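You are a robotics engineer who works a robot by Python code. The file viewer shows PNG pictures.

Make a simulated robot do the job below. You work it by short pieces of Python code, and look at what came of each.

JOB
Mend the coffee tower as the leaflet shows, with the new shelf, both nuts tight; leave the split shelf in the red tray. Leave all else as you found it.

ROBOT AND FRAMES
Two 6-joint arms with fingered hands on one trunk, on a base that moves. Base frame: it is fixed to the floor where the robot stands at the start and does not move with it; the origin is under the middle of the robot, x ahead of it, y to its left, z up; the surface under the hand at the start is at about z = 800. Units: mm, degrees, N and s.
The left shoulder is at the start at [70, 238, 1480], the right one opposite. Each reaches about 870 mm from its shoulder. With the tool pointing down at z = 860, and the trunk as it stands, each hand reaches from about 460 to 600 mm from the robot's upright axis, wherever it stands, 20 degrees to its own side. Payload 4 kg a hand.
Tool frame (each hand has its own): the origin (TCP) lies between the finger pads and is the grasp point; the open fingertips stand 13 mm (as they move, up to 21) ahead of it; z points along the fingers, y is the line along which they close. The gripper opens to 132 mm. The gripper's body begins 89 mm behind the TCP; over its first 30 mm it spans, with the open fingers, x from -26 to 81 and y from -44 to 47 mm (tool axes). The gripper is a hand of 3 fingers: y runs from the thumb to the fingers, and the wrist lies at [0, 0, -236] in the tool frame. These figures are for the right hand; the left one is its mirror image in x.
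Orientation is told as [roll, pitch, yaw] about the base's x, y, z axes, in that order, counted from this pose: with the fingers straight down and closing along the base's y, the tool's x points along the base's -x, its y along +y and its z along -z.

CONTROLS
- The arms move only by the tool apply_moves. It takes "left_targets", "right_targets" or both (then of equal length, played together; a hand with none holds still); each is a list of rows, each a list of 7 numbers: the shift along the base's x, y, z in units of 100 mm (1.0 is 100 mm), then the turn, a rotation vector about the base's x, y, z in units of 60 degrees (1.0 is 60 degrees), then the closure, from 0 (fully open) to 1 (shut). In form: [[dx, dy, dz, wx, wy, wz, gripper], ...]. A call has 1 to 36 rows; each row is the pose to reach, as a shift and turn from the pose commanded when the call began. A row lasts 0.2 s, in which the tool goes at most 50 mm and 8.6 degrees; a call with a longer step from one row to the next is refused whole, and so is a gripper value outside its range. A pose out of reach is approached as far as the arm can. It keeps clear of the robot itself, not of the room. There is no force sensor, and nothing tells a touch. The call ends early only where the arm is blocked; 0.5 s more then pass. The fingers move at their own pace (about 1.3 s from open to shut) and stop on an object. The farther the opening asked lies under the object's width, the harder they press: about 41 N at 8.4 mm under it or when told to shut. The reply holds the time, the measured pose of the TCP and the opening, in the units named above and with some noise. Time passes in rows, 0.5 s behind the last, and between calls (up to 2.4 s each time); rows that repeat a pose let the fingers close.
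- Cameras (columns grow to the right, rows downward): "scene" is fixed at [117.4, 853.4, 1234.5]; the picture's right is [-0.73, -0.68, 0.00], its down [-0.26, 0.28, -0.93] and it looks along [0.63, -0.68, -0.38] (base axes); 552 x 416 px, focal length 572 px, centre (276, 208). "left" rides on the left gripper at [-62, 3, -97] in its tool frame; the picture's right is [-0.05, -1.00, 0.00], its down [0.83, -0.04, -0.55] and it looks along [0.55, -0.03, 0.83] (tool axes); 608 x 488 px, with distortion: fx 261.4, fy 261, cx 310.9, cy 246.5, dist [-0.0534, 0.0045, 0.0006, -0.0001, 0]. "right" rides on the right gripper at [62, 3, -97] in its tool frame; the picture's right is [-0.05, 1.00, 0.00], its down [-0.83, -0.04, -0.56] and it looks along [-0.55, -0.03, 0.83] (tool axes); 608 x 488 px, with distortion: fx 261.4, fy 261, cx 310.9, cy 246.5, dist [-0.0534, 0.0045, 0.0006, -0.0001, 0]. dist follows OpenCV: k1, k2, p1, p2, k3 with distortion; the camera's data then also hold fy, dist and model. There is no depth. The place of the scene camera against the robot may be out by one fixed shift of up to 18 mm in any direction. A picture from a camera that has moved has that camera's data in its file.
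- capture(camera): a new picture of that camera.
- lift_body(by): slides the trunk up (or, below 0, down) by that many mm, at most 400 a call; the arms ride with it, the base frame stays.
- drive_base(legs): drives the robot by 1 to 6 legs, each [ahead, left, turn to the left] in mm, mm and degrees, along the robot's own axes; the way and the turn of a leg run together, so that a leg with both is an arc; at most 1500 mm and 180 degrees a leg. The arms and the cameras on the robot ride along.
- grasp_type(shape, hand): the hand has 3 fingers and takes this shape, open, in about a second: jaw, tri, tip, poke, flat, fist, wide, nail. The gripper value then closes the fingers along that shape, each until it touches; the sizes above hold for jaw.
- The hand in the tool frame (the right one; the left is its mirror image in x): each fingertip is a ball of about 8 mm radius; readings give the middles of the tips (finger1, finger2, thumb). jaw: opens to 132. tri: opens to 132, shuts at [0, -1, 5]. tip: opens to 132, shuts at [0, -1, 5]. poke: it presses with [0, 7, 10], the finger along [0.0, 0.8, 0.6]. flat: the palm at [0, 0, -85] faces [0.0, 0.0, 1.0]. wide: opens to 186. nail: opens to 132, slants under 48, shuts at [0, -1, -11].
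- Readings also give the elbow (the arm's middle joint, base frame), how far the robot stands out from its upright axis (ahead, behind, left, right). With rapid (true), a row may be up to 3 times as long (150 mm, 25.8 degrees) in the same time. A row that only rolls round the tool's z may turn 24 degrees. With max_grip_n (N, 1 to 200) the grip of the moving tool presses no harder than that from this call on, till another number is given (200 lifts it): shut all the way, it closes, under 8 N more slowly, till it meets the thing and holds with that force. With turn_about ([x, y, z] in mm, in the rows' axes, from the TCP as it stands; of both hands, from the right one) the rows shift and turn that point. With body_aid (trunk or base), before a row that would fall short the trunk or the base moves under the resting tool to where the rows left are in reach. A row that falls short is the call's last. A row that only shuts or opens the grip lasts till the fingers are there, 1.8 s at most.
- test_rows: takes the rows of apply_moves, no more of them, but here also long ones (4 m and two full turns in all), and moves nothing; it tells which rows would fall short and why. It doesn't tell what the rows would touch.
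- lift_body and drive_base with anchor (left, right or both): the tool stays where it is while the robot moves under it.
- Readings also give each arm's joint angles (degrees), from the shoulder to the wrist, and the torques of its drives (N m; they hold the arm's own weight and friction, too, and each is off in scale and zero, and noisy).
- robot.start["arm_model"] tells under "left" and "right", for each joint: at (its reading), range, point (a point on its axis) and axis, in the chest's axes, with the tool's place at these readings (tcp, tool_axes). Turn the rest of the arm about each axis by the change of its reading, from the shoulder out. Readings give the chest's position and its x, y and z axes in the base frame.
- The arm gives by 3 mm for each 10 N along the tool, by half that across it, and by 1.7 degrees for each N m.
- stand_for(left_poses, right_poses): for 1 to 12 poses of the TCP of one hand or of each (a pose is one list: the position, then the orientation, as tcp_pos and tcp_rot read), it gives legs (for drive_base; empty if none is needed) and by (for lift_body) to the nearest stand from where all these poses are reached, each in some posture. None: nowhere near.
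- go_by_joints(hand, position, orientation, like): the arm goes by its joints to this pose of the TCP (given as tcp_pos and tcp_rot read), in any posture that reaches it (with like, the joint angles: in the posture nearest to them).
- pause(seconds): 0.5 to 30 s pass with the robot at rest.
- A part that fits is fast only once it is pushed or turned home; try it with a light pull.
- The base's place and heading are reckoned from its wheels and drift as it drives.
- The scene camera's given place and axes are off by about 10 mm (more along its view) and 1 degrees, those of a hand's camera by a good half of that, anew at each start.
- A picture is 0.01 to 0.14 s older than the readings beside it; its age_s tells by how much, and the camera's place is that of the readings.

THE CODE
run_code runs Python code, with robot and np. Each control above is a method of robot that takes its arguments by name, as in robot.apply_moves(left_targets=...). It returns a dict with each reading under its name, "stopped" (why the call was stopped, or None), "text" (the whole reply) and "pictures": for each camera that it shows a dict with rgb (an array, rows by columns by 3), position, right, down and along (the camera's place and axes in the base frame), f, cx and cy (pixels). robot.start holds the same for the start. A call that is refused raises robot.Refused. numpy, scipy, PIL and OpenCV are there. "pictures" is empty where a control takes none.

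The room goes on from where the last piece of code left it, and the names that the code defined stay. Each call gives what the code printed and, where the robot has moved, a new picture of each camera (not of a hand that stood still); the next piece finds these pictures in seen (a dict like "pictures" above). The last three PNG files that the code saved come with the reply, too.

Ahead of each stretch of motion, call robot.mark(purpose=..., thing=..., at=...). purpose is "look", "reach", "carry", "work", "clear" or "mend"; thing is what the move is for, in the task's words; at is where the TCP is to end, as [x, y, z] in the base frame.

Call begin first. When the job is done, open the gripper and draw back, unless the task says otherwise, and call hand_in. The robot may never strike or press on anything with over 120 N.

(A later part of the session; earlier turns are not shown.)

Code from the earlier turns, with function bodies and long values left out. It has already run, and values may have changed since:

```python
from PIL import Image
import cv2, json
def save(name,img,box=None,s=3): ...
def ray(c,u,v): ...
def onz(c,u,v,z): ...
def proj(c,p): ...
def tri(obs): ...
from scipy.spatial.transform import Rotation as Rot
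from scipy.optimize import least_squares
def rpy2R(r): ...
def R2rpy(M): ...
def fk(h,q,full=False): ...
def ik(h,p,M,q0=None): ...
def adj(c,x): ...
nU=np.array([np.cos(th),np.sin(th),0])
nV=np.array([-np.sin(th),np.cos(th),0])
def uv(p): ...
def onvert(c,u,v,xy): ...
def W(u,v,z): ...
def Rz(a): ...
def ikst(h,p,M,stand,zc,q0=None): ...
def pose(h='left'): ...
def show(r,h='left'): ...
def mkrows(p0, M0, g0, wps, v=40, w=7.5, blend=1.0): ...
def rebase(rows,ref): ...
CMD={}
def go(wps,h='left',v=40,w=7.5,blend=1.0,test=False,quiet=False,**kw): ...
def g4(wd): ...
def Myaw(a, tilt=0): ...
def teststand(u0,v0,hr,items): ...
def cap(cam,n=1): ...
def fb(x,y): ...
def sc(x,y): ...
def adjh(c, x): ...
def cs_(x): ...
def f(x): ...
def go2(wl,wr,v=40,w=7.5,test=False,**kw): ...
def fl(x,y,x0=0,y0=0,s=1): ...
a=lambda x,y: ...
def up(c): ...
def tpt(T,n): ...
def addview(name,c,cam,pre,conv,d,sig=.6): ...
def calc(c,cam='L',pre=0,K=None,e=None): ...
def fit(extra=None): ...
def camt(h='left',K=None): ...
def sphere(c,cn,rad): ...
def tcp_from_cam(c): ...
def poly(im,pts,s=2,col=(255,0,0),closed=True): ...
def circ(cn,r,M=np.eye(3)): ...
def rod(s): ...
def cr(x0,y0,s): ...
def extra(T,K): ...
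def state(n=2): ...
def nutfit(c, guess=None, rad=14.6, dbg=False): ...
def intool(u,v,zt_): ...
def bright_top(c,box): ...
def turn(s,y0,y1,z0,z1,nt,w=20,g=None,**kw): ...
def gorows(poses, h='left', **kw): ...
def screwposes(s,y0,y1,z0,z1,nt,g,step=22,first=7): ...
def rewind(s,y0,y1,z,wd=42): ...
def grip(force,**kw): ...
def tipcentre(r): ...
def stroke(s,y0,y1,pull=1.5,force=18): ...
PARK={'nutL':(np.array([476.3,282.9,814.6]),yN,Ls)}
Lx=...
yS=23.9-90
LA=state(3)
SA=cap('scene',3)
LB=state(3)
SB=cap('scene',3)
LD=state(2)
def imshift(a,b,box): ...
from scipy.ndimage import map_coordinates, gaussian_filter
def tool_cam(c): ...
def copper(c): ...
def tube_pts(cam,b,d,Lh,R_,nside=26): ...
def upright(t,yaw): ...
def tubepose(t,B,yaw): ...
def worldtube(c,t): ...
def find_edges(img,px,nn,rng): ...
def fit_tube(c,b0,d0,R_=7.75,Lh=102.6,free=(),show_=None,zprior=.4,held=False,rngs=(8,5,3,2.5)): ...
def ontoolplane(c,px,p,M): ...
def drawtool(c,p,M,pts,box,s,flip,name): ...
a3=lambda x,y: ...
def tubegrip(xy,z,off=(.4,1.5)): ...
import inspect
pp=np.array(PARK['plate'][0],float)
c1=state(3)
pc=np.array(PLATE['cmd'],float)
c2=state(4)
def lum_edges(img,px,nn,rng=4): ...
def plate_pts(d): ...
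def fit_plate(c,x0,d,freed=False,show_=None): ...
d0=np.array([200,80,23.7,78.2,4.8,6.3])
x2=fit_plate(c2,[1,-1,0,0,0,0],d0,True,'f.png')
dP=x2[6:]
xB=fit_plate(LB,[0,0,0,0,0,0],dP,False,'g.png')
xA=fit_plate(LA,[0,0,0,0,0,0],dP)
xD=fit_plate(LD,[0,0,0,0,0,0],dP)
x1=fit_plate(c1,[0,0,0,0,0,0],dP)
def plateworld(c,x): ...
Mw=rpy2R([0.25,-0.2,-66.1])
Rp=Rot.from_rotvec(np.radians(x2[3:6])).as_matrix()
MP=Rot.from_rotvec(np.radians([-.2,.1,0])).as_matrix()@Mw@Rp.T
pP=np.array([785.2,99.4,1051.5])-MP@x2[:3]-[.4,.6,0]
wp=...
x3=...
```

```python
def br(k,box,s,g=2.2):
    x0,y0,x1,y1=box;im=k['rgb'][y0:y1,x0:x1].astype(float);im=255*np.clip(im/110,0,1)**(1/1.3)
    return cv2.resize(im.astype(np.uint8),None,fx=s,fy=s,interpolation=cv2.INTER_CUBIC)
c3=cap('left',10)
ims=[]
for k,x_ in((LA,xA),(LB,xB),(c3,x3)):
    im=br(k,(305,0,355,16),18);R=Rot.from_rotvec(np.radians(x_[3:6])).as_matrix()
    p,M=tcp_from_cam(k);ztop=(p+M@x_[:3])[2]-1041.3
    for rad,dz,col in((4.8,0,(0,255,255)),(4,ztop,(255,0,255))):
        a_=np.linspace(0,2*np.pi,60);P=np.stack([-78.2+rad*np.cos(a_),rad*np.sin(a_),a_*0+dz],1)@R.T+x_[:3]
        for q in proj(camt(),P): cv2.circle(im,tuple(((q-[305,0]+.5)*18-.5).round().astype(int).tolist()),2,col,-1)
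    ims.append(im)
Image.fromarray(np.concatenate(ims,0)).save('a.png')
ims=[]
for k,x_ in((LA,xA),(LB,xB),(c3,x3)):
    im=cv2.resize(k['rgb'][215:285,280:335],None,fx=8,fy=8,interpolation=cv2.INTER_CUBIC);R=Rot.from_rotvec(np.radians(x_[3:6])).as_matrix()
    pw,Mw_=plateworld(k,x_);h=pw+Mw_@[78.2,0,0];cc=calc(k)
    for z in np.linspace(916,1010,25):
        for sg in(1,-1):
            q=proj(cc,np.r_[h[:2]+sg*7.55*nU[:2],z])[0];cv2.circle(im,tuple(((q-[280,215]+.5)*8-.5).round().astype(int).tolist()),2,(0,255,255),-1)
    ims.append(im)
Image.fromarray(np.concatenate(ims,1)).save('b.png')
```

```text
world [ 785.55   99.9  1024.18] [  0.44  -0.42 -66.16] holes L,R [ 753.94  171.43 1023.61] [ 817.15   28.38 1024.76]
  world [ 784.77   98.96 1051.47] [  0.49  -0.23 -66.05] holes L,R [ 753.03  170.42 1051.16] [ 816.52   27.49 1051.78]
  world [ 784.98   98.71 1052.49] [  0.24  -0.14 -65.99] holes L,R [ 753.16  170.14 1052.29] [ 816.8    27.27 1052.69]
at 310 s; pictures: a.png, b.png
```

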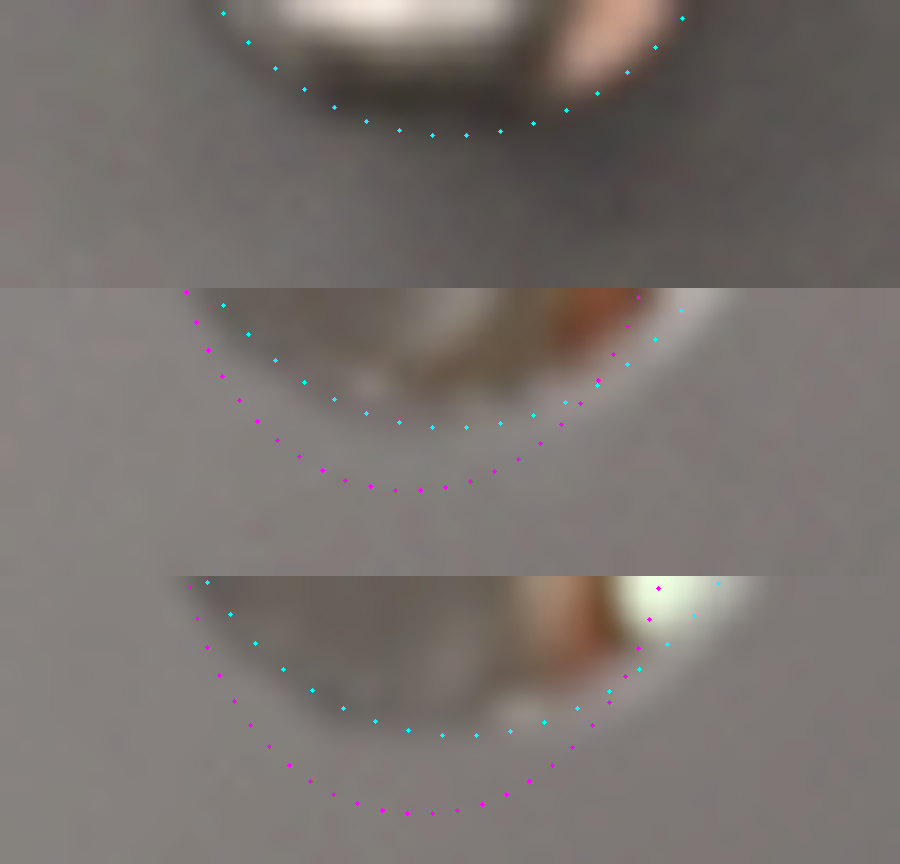

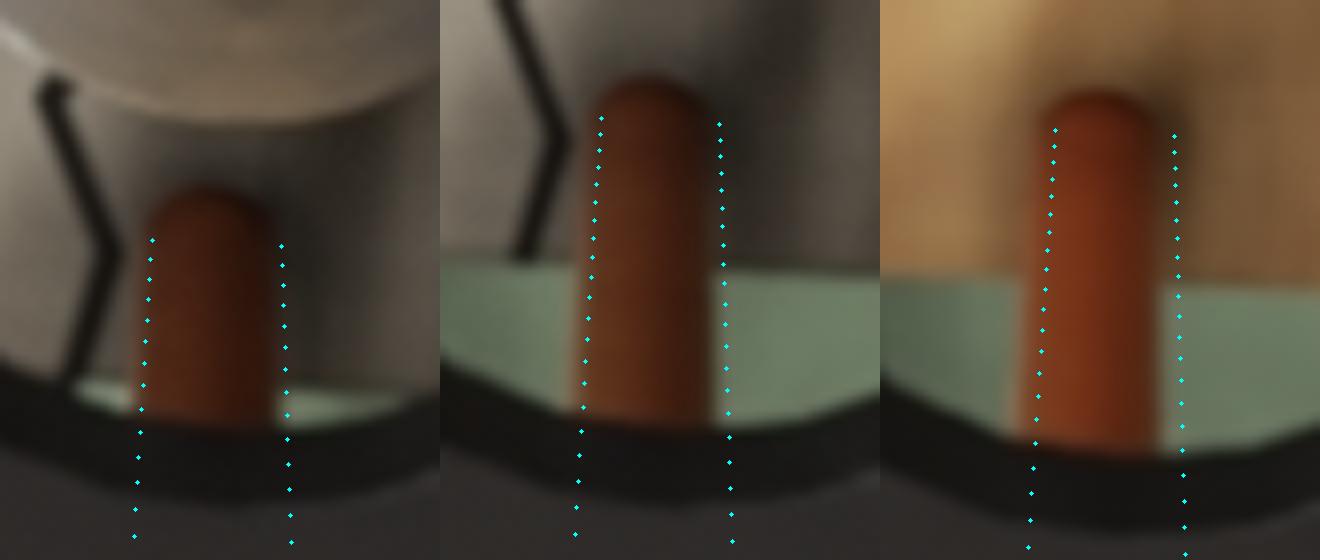

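```python
pa,Ma=CMD['left']
pb=pa+1.3*np.r_[nU[:2],0]+0.8*np.r_[nV[:2],0]
go([(pb+[0,0,-3],None,None,2)],blend=.4)
def platecheck():
    c3=state(8);x3=fit_plate(c3,x2[:6],dP);s3=cap('scene',6)
    ims=[];ims2=[]
    for k,x_ in((LA,xA),(LB,xB),(c3,x3)):
        im=br(k,(305,0,355,16),18);R=Rot.from_rotvec(np.radians(x_[3:6])).as_matrix()
        p,M=tcp_from_cam(k);ztop=(p+M@x_[:3])[2]-1041.3
        for rad,dz,col in((4.8,0,(0,255,255)),(4,ztop,(255,0,255))):
            a_=np.linspace(0,2*np.pi,60);P=np.stack([-78.2+rad*np.cos(a_),rad*np.sin(a_),a_*0+dz],1)@R.T+x_[:3]
            for q in proj(camt(),P): cv2.circle(im,tuple(((q-[305,0]+.5)*18-.5).round().astype(int).tolist()),2,col,-1)
        ims.append(im)
        im=cv2.resize(k['rgb'][215:285,280:335],None,fx=8,fy=8,interpolation=cv2.INTER_CUBIC)
        pw,Mw_=plateworld(k,x_);h=pw+Mw_@[78.2,0,0];cc=calc(k)
        for z in np.linspace(916,1010,25):
            for sg in(1,-1):
                q=proj(cc,np.r_[h[:2]+sg*7.55*nU[:2],z])[0];cv2.circle(im,tuple(((q-[280,215]+.5)*8-.5).round().astype(int).tolist()),2,(0,255,255),-1)
        ims2.append(im)
    Image.fromarray(np.concatenate(ims,0)).save('a.png');Image.fromarray(np.concatenate(ims2,1)).save('b.png')
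    Image.fromarray(np.concatenate([cv2.resize(k['rgb'][60:120,245:345],None,fx=10,fy=10,interpolation=cv2.INTER_CUBIC) for k in (SB,s3)],0)).save('c.png')
    return c3,x3
c4,x4=platecheck()
```

```text
t 311.2 left pos [ 789.4  101.3 1047. ] uv [ 764.3 -221.9 1047. ] rot [0.7, -0.1, -66.2] w 73.1 stopped None
  q [39.3, -5.7, 0.0, 62.1, -4.7, -100.8, 26.7] tq [17.57, -0.4, 0.98, 7.21, 0.08, 0.09, -0.02] tips [[-11.3, 44.0, 4.8], [13.1, 44.3, 4.7], [-0.1, -47.3, 4.7]] chest [175.6, -86.9, 1479.4]
  cam-tcp [ 788.5   101.8  1048.01] rpy [  0.65   0.03 -66.17] minus cmd [1.16 1.11 0.29] drot [ 0.18 -0.01  0.15]
plate [-0.05 -1.77 -0.71] rot [ 0.34 -0.27 -0.24] dims [203.55  80.    23.97  78.2    4.8    7.13] inl 82 / 91 / 98
  world [ 785.55   99.9  1024.18] [  0.44  -0.42 -66.16] holes L,R [ 753.94  171.43 1023.61] [ 817.15   28.38 1024.76]
  world [ 784.77   98.96 1051.47] [  0.49  -0.23 -66.05] holes L,R [ 753.03  170.42 1051.16] [ 816.52   27.49 1051.78]
  world [ 786.89  101.04 1048.69] [  0.31  -0.24 -65.93] holes L,R [ 755.    172.44 1048.36] [ 818.78   29.63 1049.02]
at 311 s; pictures: scene, a.png, b.png, c.png
```

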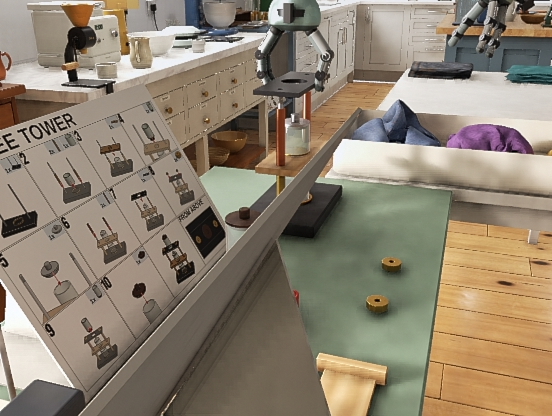

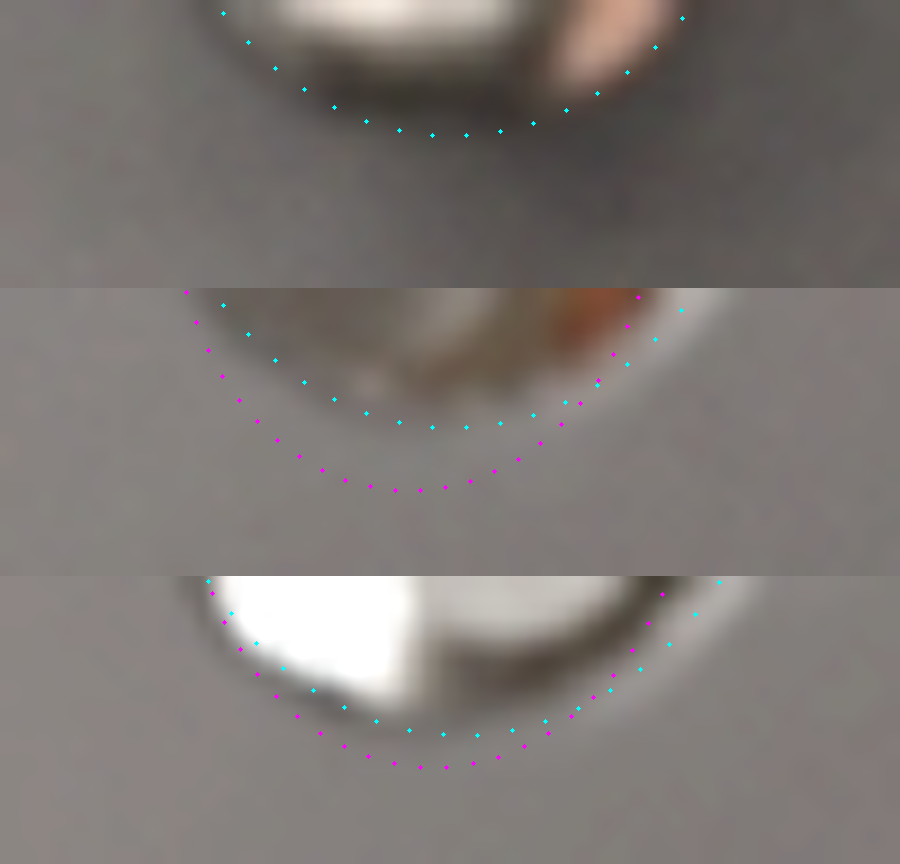

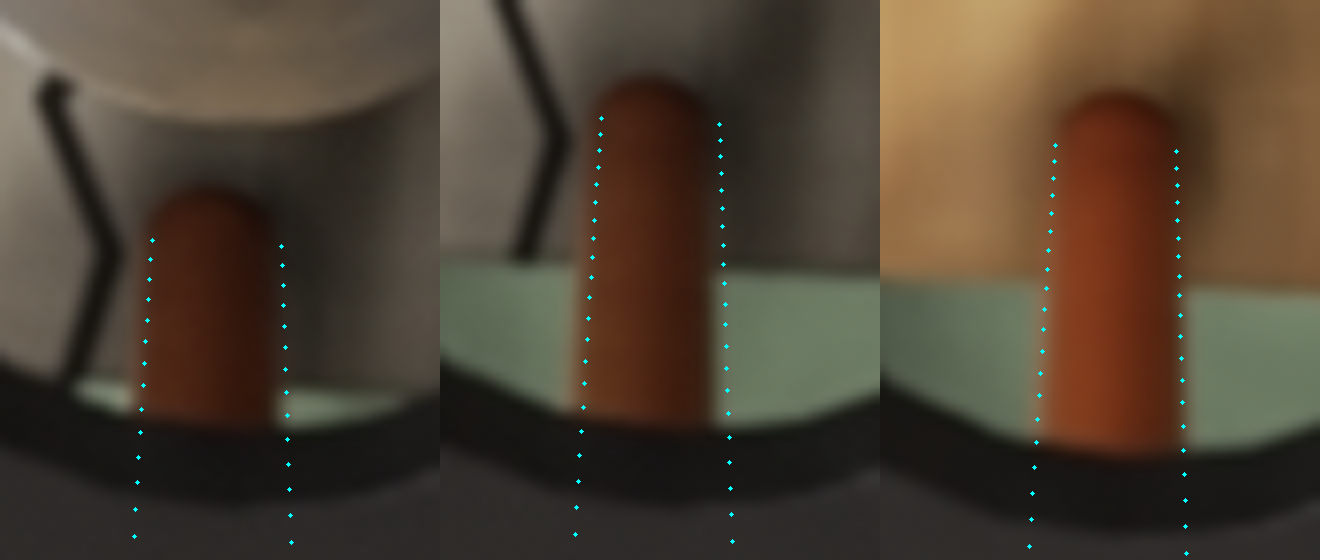

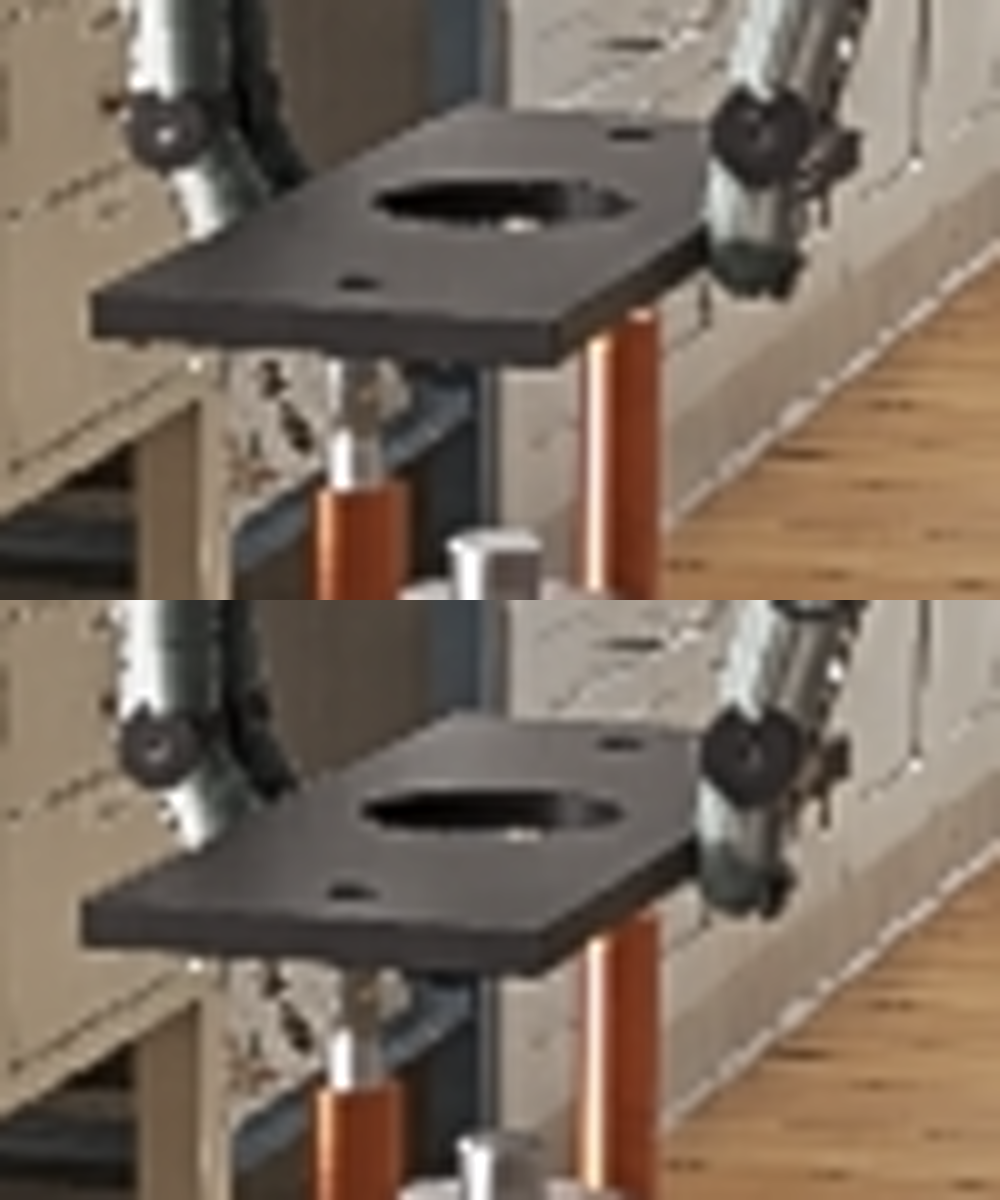

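```python
pa,Ma=CMD['left']
pb=pa-.3*np.r_[nU[:2],0]-0.3*np.r_[nV[:2],0]
go([(pb+[0,0,-8],None,None,2.5)],blend=.4)
c5,x5=platecheck()
```

```text
t 312.4 left pos [ 786.9  100.2 1040. ] uv [ 761.6 -221.9 1040. ] rot [0.7, -0.1, -66.2] w 73.1 stopped None
  q [39.1, -5.7, 0.0, 61.2, -4.7, -99.6, 26.8] tq [18.44, -0.71, 0.88, 6.8, 0.13, 0.04, -0.01] tips [[-11.3, 44.0, 4.8], [13.1, 44.3, 4.7], [-0.1, -47.3, 4.7]] chest [175.7, -87.0, 1479.4]
  cam-tcp [ 786.72  100.52 1039.99] rpy [  0.69   0.02 -66.23] minus cmd [-0.46  0.23  0.27] drot [ 0.18 -0.05  0.1 ]
plate [-0.09 -1.77 -0.72] rot [ 0.32 -0.16 -0.24] dims [203.55  80.    23.97  78.2    4.8    7.13] inl 81 / 93 / 98
  world [ 785.55   99.9  1024.18] [  0.44  -0.42 -66.16] holes L,R [ 753.94  171.43 1023.61] [ 817.15   28.38 1024.76]
  world [ 784.77   98.96 1051.47] [  0.49  -0.23 -66.05] holes L,R [ 753.03  170.42 1051.16] [ 816.52   27.49 1051.78]
  world [ 785.13   99.72 1040.69] [  0.37  -0.14 -65.99] holes L,R [ 753.31  171.15 1040.49] [ 816.95   28.29 1040.89]
at 312 s; pictures: scene, left, a.png, b.png, c.png
```

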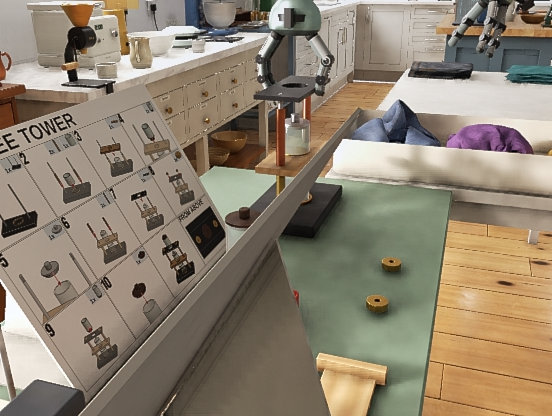

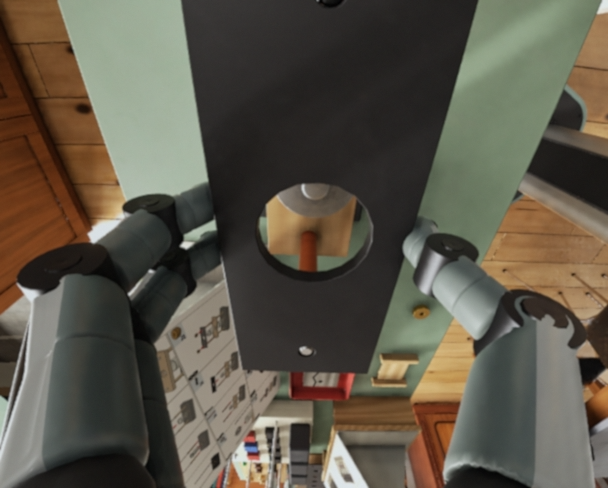

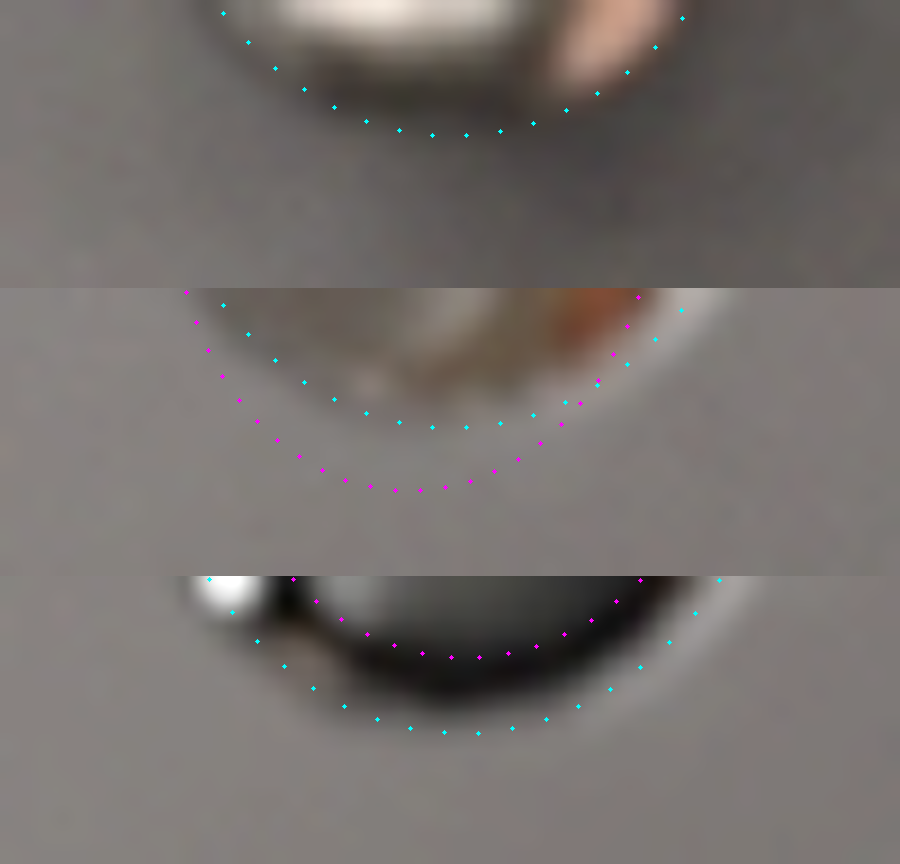

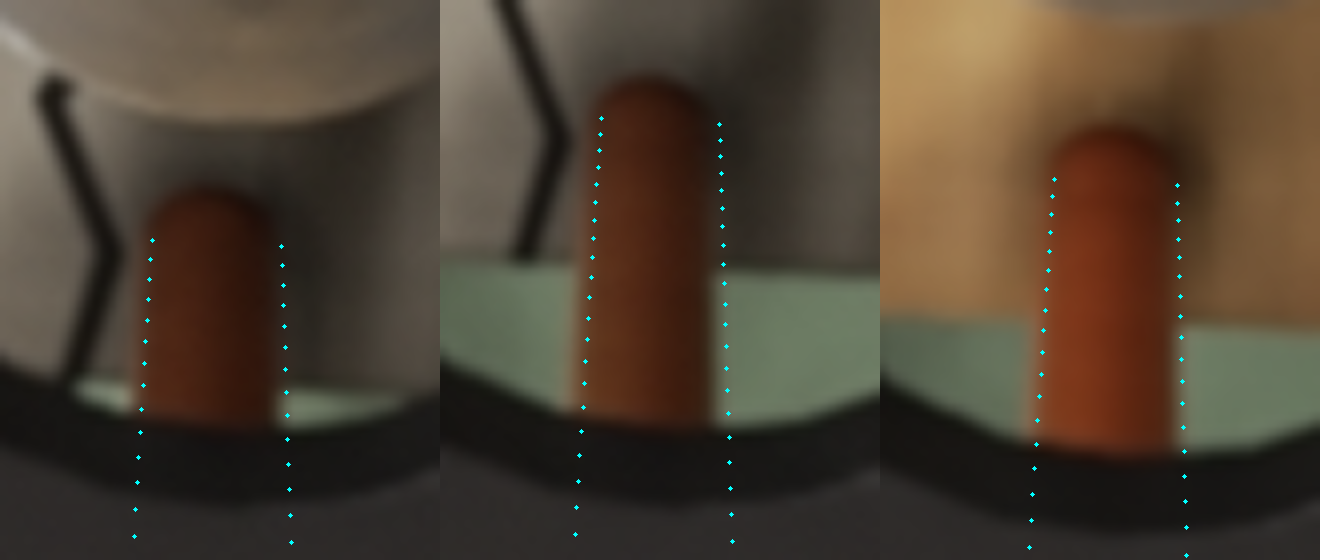

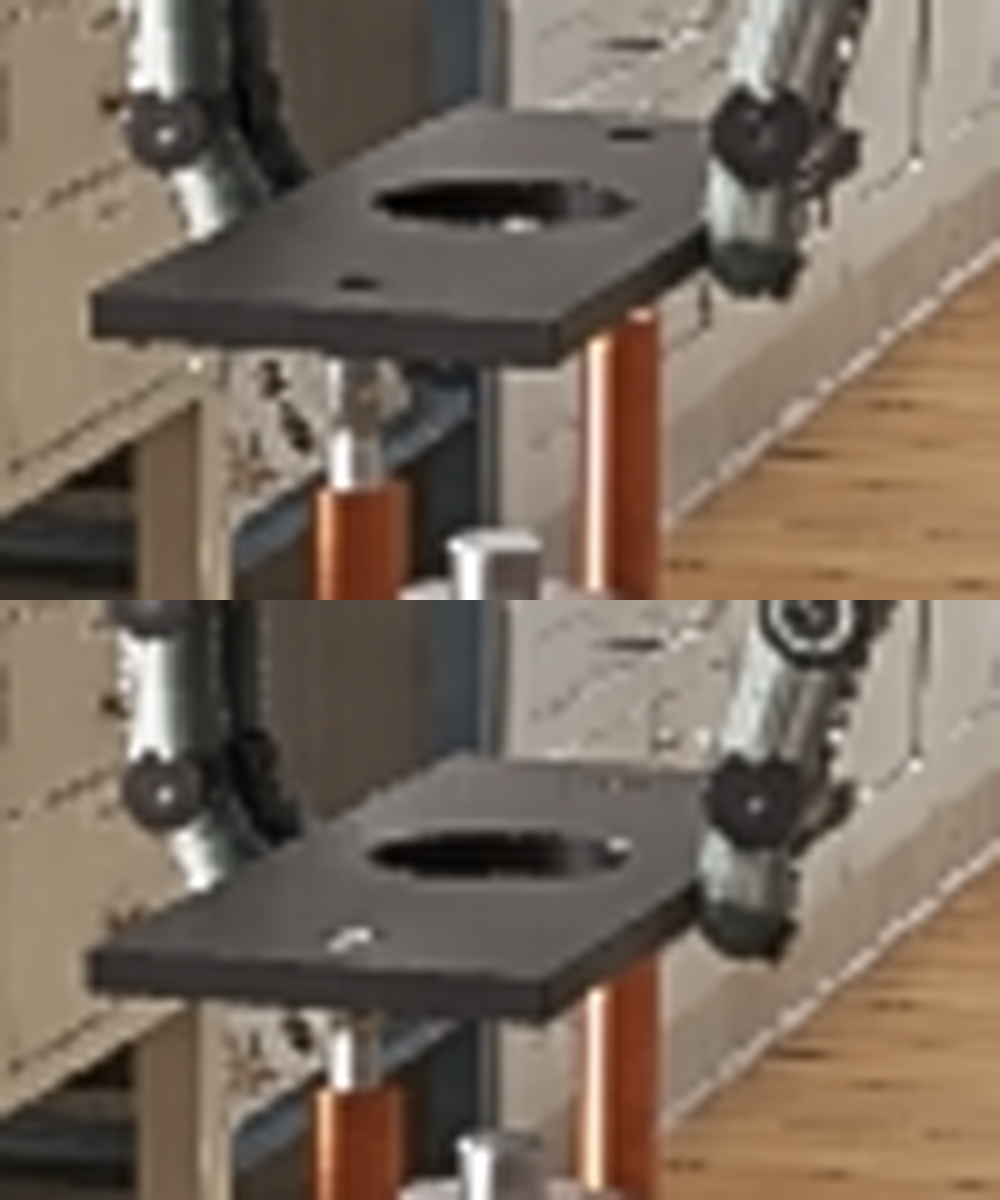

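```python
pa,Ma=CMD['left']
go([(np.r_[pa[:2]+[.2,.1],1026],None,None,5),(np.r_[pa[:2]+[.2,.1],1022.6],None,None,2.5)],blend=.5)
c6=state(4);x6=fit_plate(c6,x2[:6],dP);plateworld(c6,x6);s6=cap('scene',5)
Image.fromarray(np.concatenate([cv2.resize(k['rgb'][70:130,245:345],None,fx=10,fy=10,interpolation=cv2.INTER_CUBIC) for k in (SA,s6)],0)).save('c.png')
print(PARK['nutL'][:2],PARK['nutR'][:2])
```

```text
t 313.9 left pos [ 788.9   99.9 1024.1] uv [ 763.3 -223.  1024.1] rot [0.8, -0.1, -66.2] w 73.0 stopped None
  q [38.9, -5.6, 0.0, 58.5, -4.6, -96.7, 26.9] tq [17.26, -0.68, 0.97, 6.33, 0.15, 0.07, -0.02] tips [[-11.3, 44.0, 4.8], [13.1, 44.3, 4.7], [-0.1, -47.3, 4.7]] chest [175.3, -87.1, 1479.4]
  cam-tcp [ 787.61  100.39 1023.1 ] rpy [  0.66   0.02 -66.17] minus cmd [ 0.23 -0.01  0.5 ] drot [ 0.18 -0.02  0.16]
plate [-0.05 -1.74 -0.82] rot [ 0.49 -0.35 -0.22] dims [203.55  80.    23.97  78.2    4.8    7.13] inl 78 / 88 / 98
  world [ 786.04   99.64 1023.9 ] [  0.17  -0.33 -65.95] holes L,R [ 754.16  171.05 1023.45] [ 817.91   28.23 1024.34]
(array([476.3, 282.9, 814.6]), -90) (array([522.3, 173.6, 814.3]), -66.1)
at 314 s; pictures: scene, left, c.png
```

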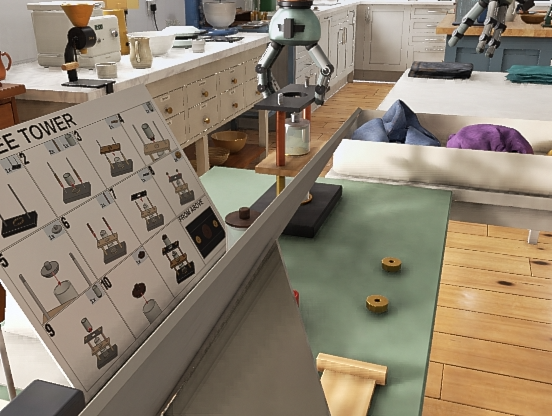

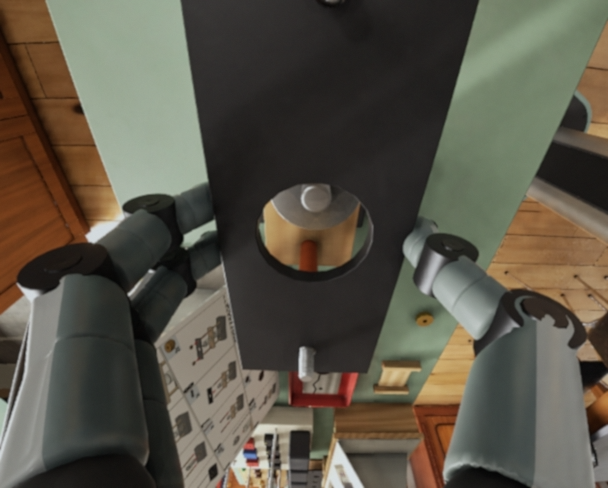

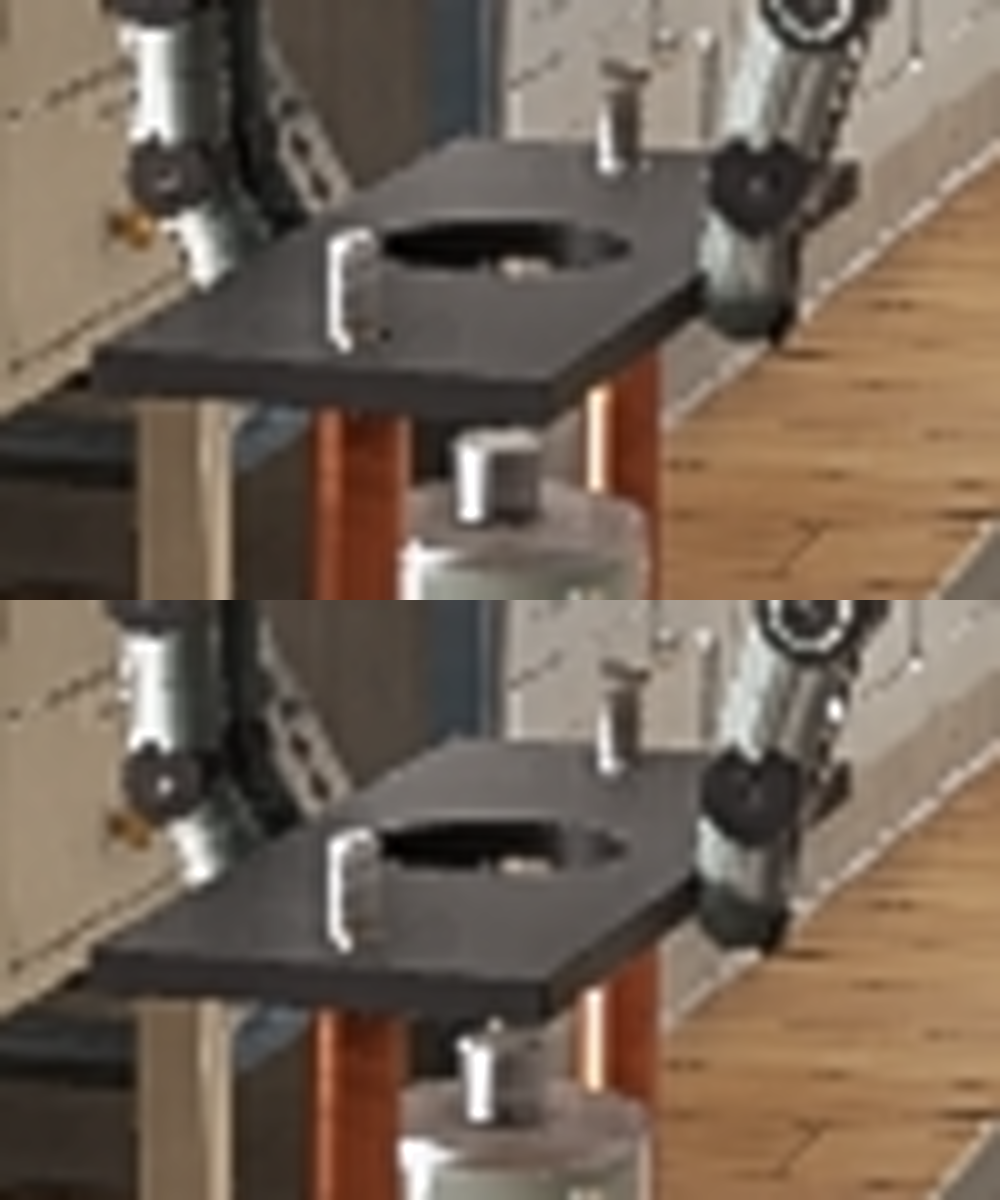

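```python
p0,M0=CMD['left']
nR=np.array(PARK['nutR'][0])+Myaw(yS)@[0,-1.5,0];yN=yS+72;MN=Myaw(yN);pN=nR-MN@[0,-1.5,0];print(nR,pN)
w1=[(p0,M0,g4(74)),(p0,M0,g4(98)),(np.r_[p0[:2],1062],M0,None,20)]
w2=[((715,118,1066),Myaw(yS+15),None),((600,155,975),Myaw(yS+45),g4(60)),(pN+[5,0,65],MN,g4(44)),(pN+[0,0,35],MN,None,20)]
if go(w1+w2,test=True):
    robot.mark(purpose="clear",thing="top plate",at=[787,100,1062])
    go(w1[:1],blend=.3,quiet=True);go(w1[1:],blend=.6,quiet=True)
    robot.mark(purpose="reach",thing="brass nut for the right rod",at=pN.round().tolist())
    go(w2)
    c=state(4);cN=c;cc=calc(c)
    print(proj(cc,np.r_[nR[:2],814]))
    save('l.png',c['rgb'],(260,150,370,260),8)
    s=cap('scene',3);save('s.png',s['rgb'],(230,60,450,340),4)
```

```text
[520.9 173.  814.3] [520.8 174.5 814.3]
19 every row is in reach
left fingertips at the last pose, as now bent (base frame): [[529.0, 220.0, 844.0], [505.0, 217.0, 844.0], [526.0, 128.0, 845.0]]
t 320.0 left pos [521.9 174.4 847.9] uv [548.2 -48.2 847.9] rot [0.3, 0.5, 5.9] w 43.6 stopped None
  q [-10.6, 3.9, 0.0, 92.4, 3.6, -82.3, 96.3] tq [6.62, 0.75, 0.88, 6.81, -0.02, 0.06, -0.03] tips [[-11.5, 30.2, 4.8], [11.3, 30.3, 5.9], [0.2, -31.0, 4.0]] chest [174.4, -85.7, 1479.5]
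  cam-tcp [520.3  176.33 848.64] rpy [0.38 0.51 5.87] minus cmd [-0.47  1.84 -0.66] drot [ 0.32  0.55 -0.03]
[[316.5 201.2]]
at 320 s; pictures: scene, left, l.png, s.png
```

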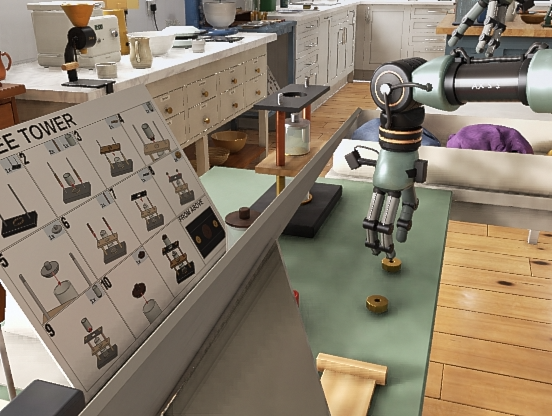

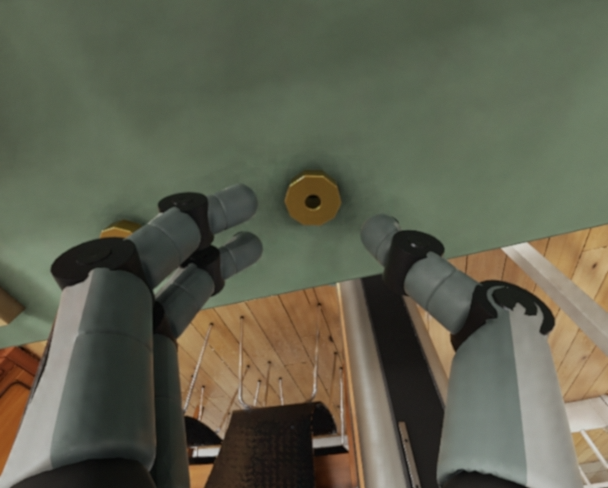

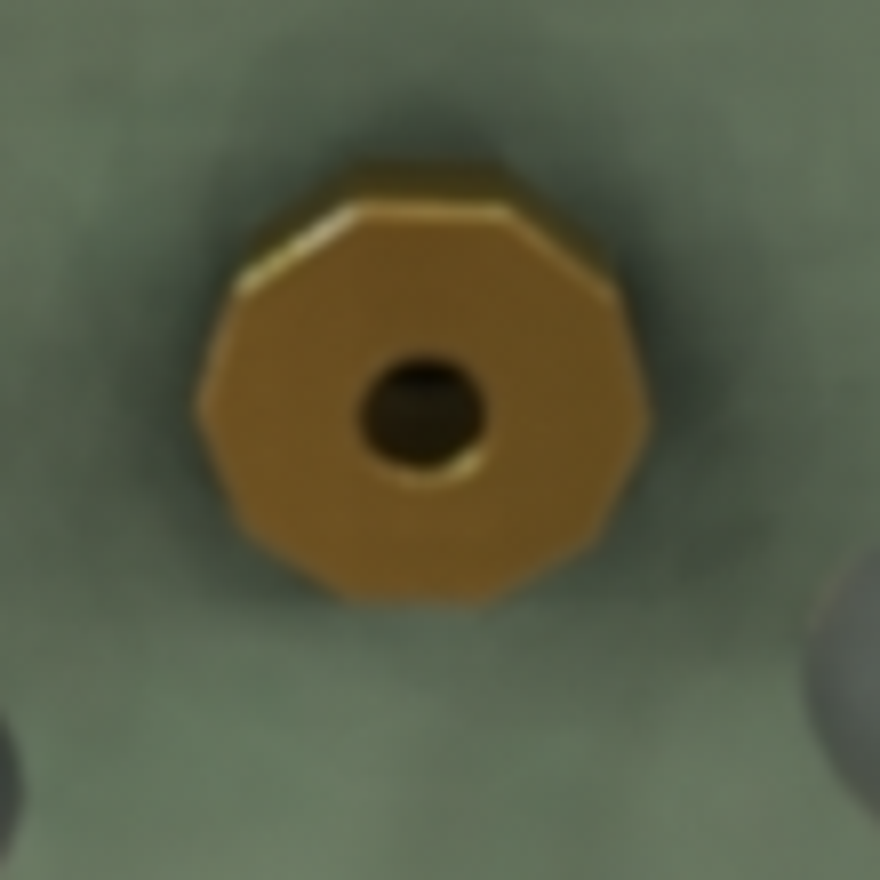

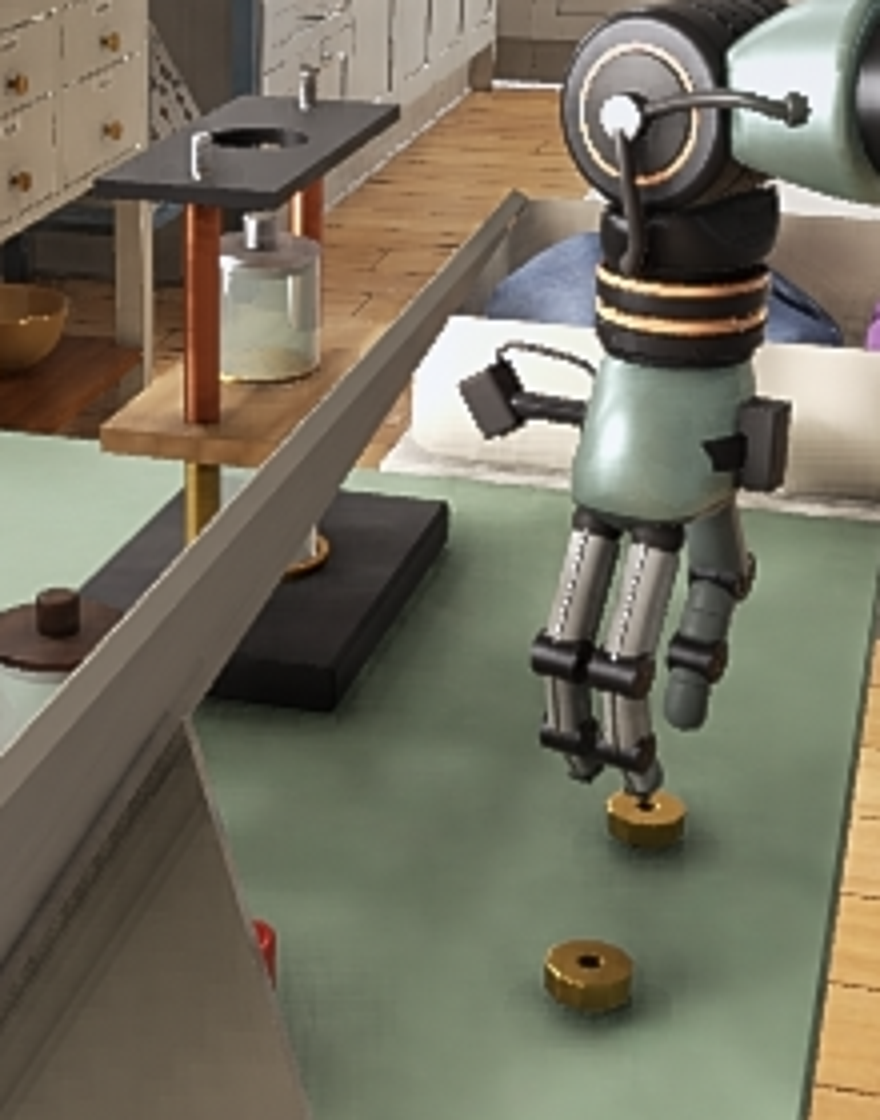

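```python
nw=onz(cc,312.6,201.4,814);print(nw)
yN=23.9;MN=Myaw(yN);pN=np.r_[nw[:2]-[0.0,1.2],814.3]-MN@[0,-1.5,0];print(pN)
go([(pN+[0,0,12],MN,None,12),(pN,MN,g4(42),7)],blend=.6)
c=state(4);cN=c
Image.fromarray(np.concatenate([cv2.resize(k['rgb'][180:290,230:400],None,fx=6,fy=6,interpolation=cv2.INTER_CUBIC) for k in (Lx,c)],0)).save('l.png')
```

```text
[520.5 175.  814. ]
[519.9 175.2 814.3]
t 321.6 left pos [521.2 175.2 815.1] uv [547.8 -47.2 815.1] rot [0.5, 0.4, 23.7] w 42.0 stopped None
  q [-8.8, 3.6, 0.0, 84.4, 3.5, -76.1, 113.7] tq [5.62, 0.73, 0.88, 6.26, 0.03, -0.03, -0.06] tips [[-12.4, 28.7, 4.9], [11.5, 29.1, 6.0], [0.2, -29.5, 4.3]] chest [174.2, -85.8, 1479.5]
  cam-tcp [519.01 176.55 814.33] rpy [ 0.41  0.5  23.77] minus cmd [-0.92  1.37  0.03] drot [ 0.17  0.63 -0.13]
at 322 s; pictures: scene, left, l.png
```

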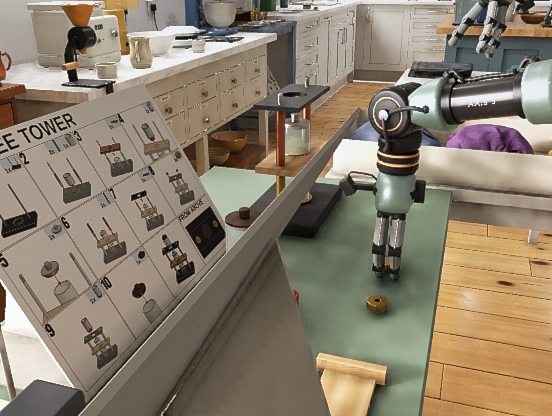

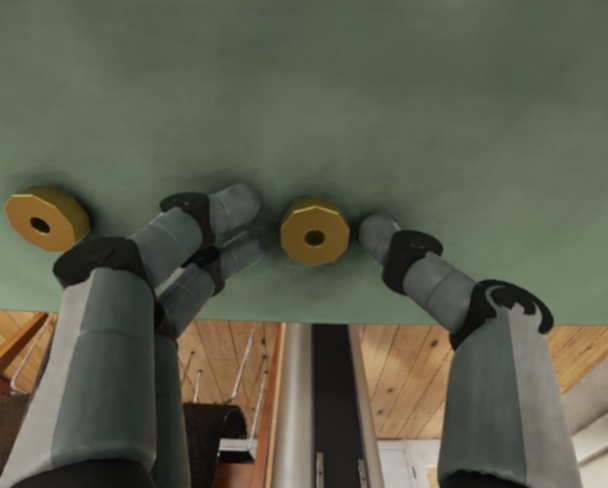

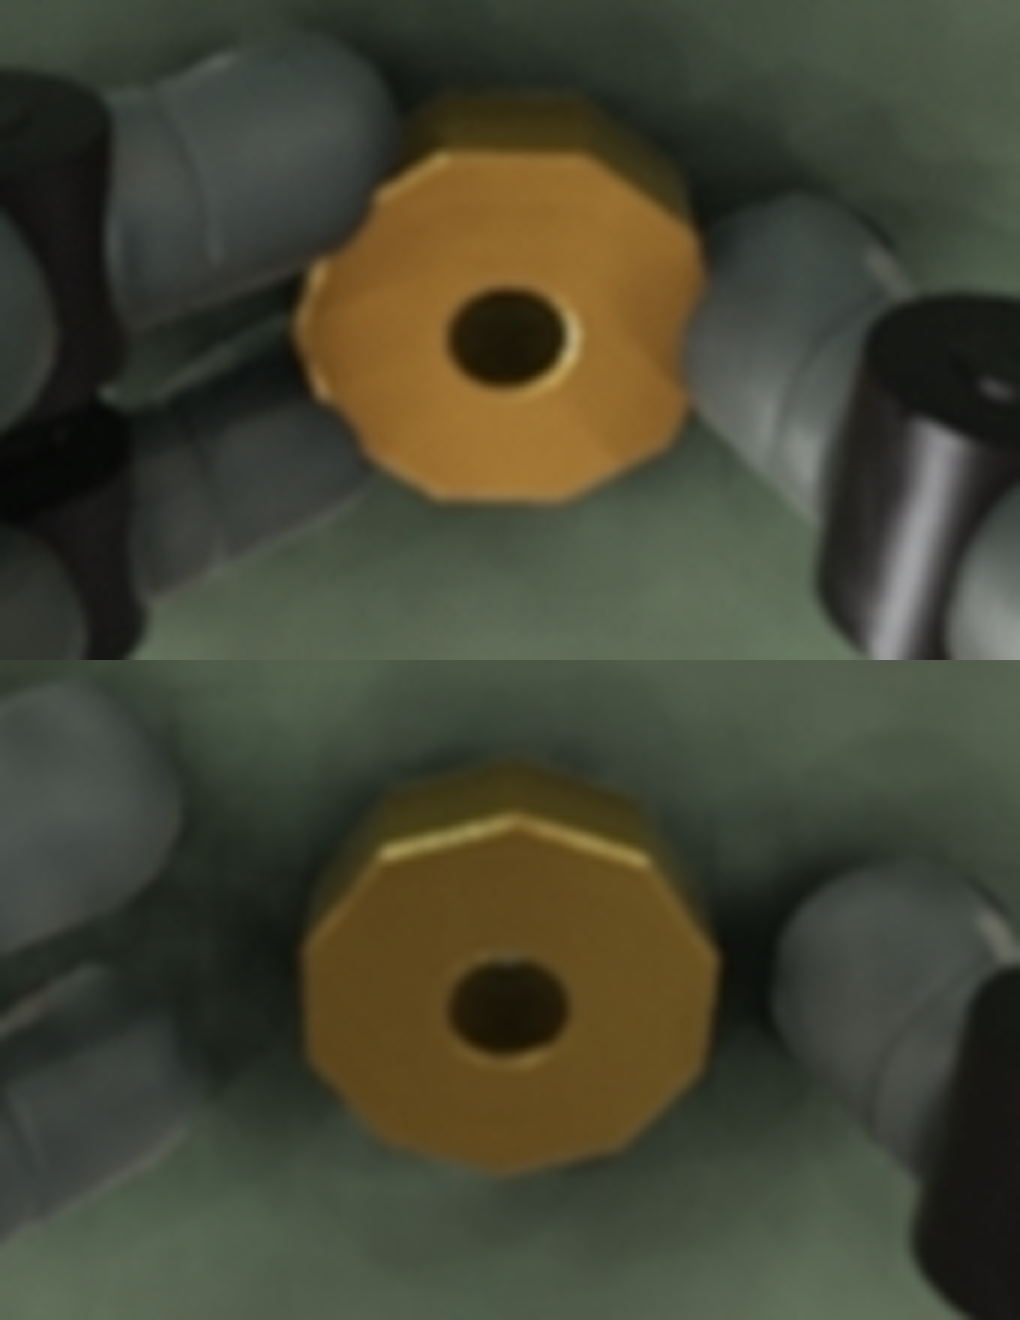

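```python
r=gorows([(pN,MN,g4(32)),(pN,MN,1.0)],max_grip_n=18);show(r)
cg=state(4)
robot.mark(purpose="carry",thing="brass nut for the right rod",at=[818,28,1047])
go([(pN+[0,0,8],None,None,8),(pN+[8,-3,45],Myaw(yN+8),None,25)])
c=state(4);cH=c
Image.fromarray(np.concatenate([cv2.resize(k['rgb'][180:290,230:400],None,fx=6,fy=6,interpolation=cv2.INTER_CUBIC) for k in (cg,c)],0)).save('l.png')
def bore(c,g=(314,237),rad=13):
    im=c['rgb'].astype(float)[...,0];a_=np.radians(np.arange(0,360,10));g=np.array(g,float)
    for it in range(3):
        s_=np.arange(4,rad+2,.25);q=g+s_[None,:,None]*np.stack([np.cos(a_),.85*np.sin(a_)],1)[:,None,:]
        v=map_coordinates(im,[q[...,1],q[...,0]],order=1);lo=v[:,:6].mean();hi=np.median(v[:,-4:])
        k=(v>(lo+hi)/2).argmax(1);E=q[np.arange(len(a_)),k].astype(np.float32)
        el=cv2.fitEllipse(E);g=np.array(el[0])
    return g,el[1]
for k in (cN,cg,cH):
    b_=bore(k);print(b_,intool(*b_[0],0))
```

```text
t 322.5 left pos [521.3 174.1 815.8] uv [547.5 -48.2 815.8] rot [0.4, 0.3, 23.6] w 23.0 stopped None
  q [-8.9, 3.6, 0.0, 84.6, 3.6, -76.1, 113.6] tq [5.19, 1.94, 1.02, 5.83, -0.02, -0.09, 0.01] tips [[-11.4, 20.1, 5.3], [12.5, 19.2, 6.3], [-0.3, -22.2, 5.2]] chest [174.2, -86.0, 1479.5]
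  cam-tcp [519.91 176.06 815.49] rpy [ 0.27  0.55 23.72] minus cmd [-0.01  0.87  1.19] drot [ 0.02  0.61 -0.19]
t 324.0 left pos [529.  171.1 858.8] uv [553.4 -54.  858.8] rot [0.4, 0.1, 31.8] w 21.6 stopped None
  q [-9.9, 3.4, 0.0, 93.9, 3.1, -84.1, 122.3] tq [6.9, 0.98, 0.85, 6.45, 0.07, -0.02, -0.04] tips [[-11.2, 18.1, 5.0], [11.9, 17.6, 4.5], [-0.7, -18.8, 4.3]] chest [174.3, -85.7, 1479.5]
  cam-tcp [528.39 172.62 859.43] rpy [ 0.33  0.23 31.84] minus cmd [0.46 0.44 0.13] drot [ 0.16  0.37 -0.06]
(array([314.3, 237.5]), (15.463258743286133, 19.863407135009766)) [ 0.3 -1.9 -0. ]
(array([307.9, 235.6]), (16.040647506713867, 19.802658081054688)) [-0.5  0.8  0. ]
(array([305.5, 235.5]), (15.562339782714844, 19.94858169555664)) [-0.5  1.8  0. ]
at 324 s; pictures: scene, left, l.png
```

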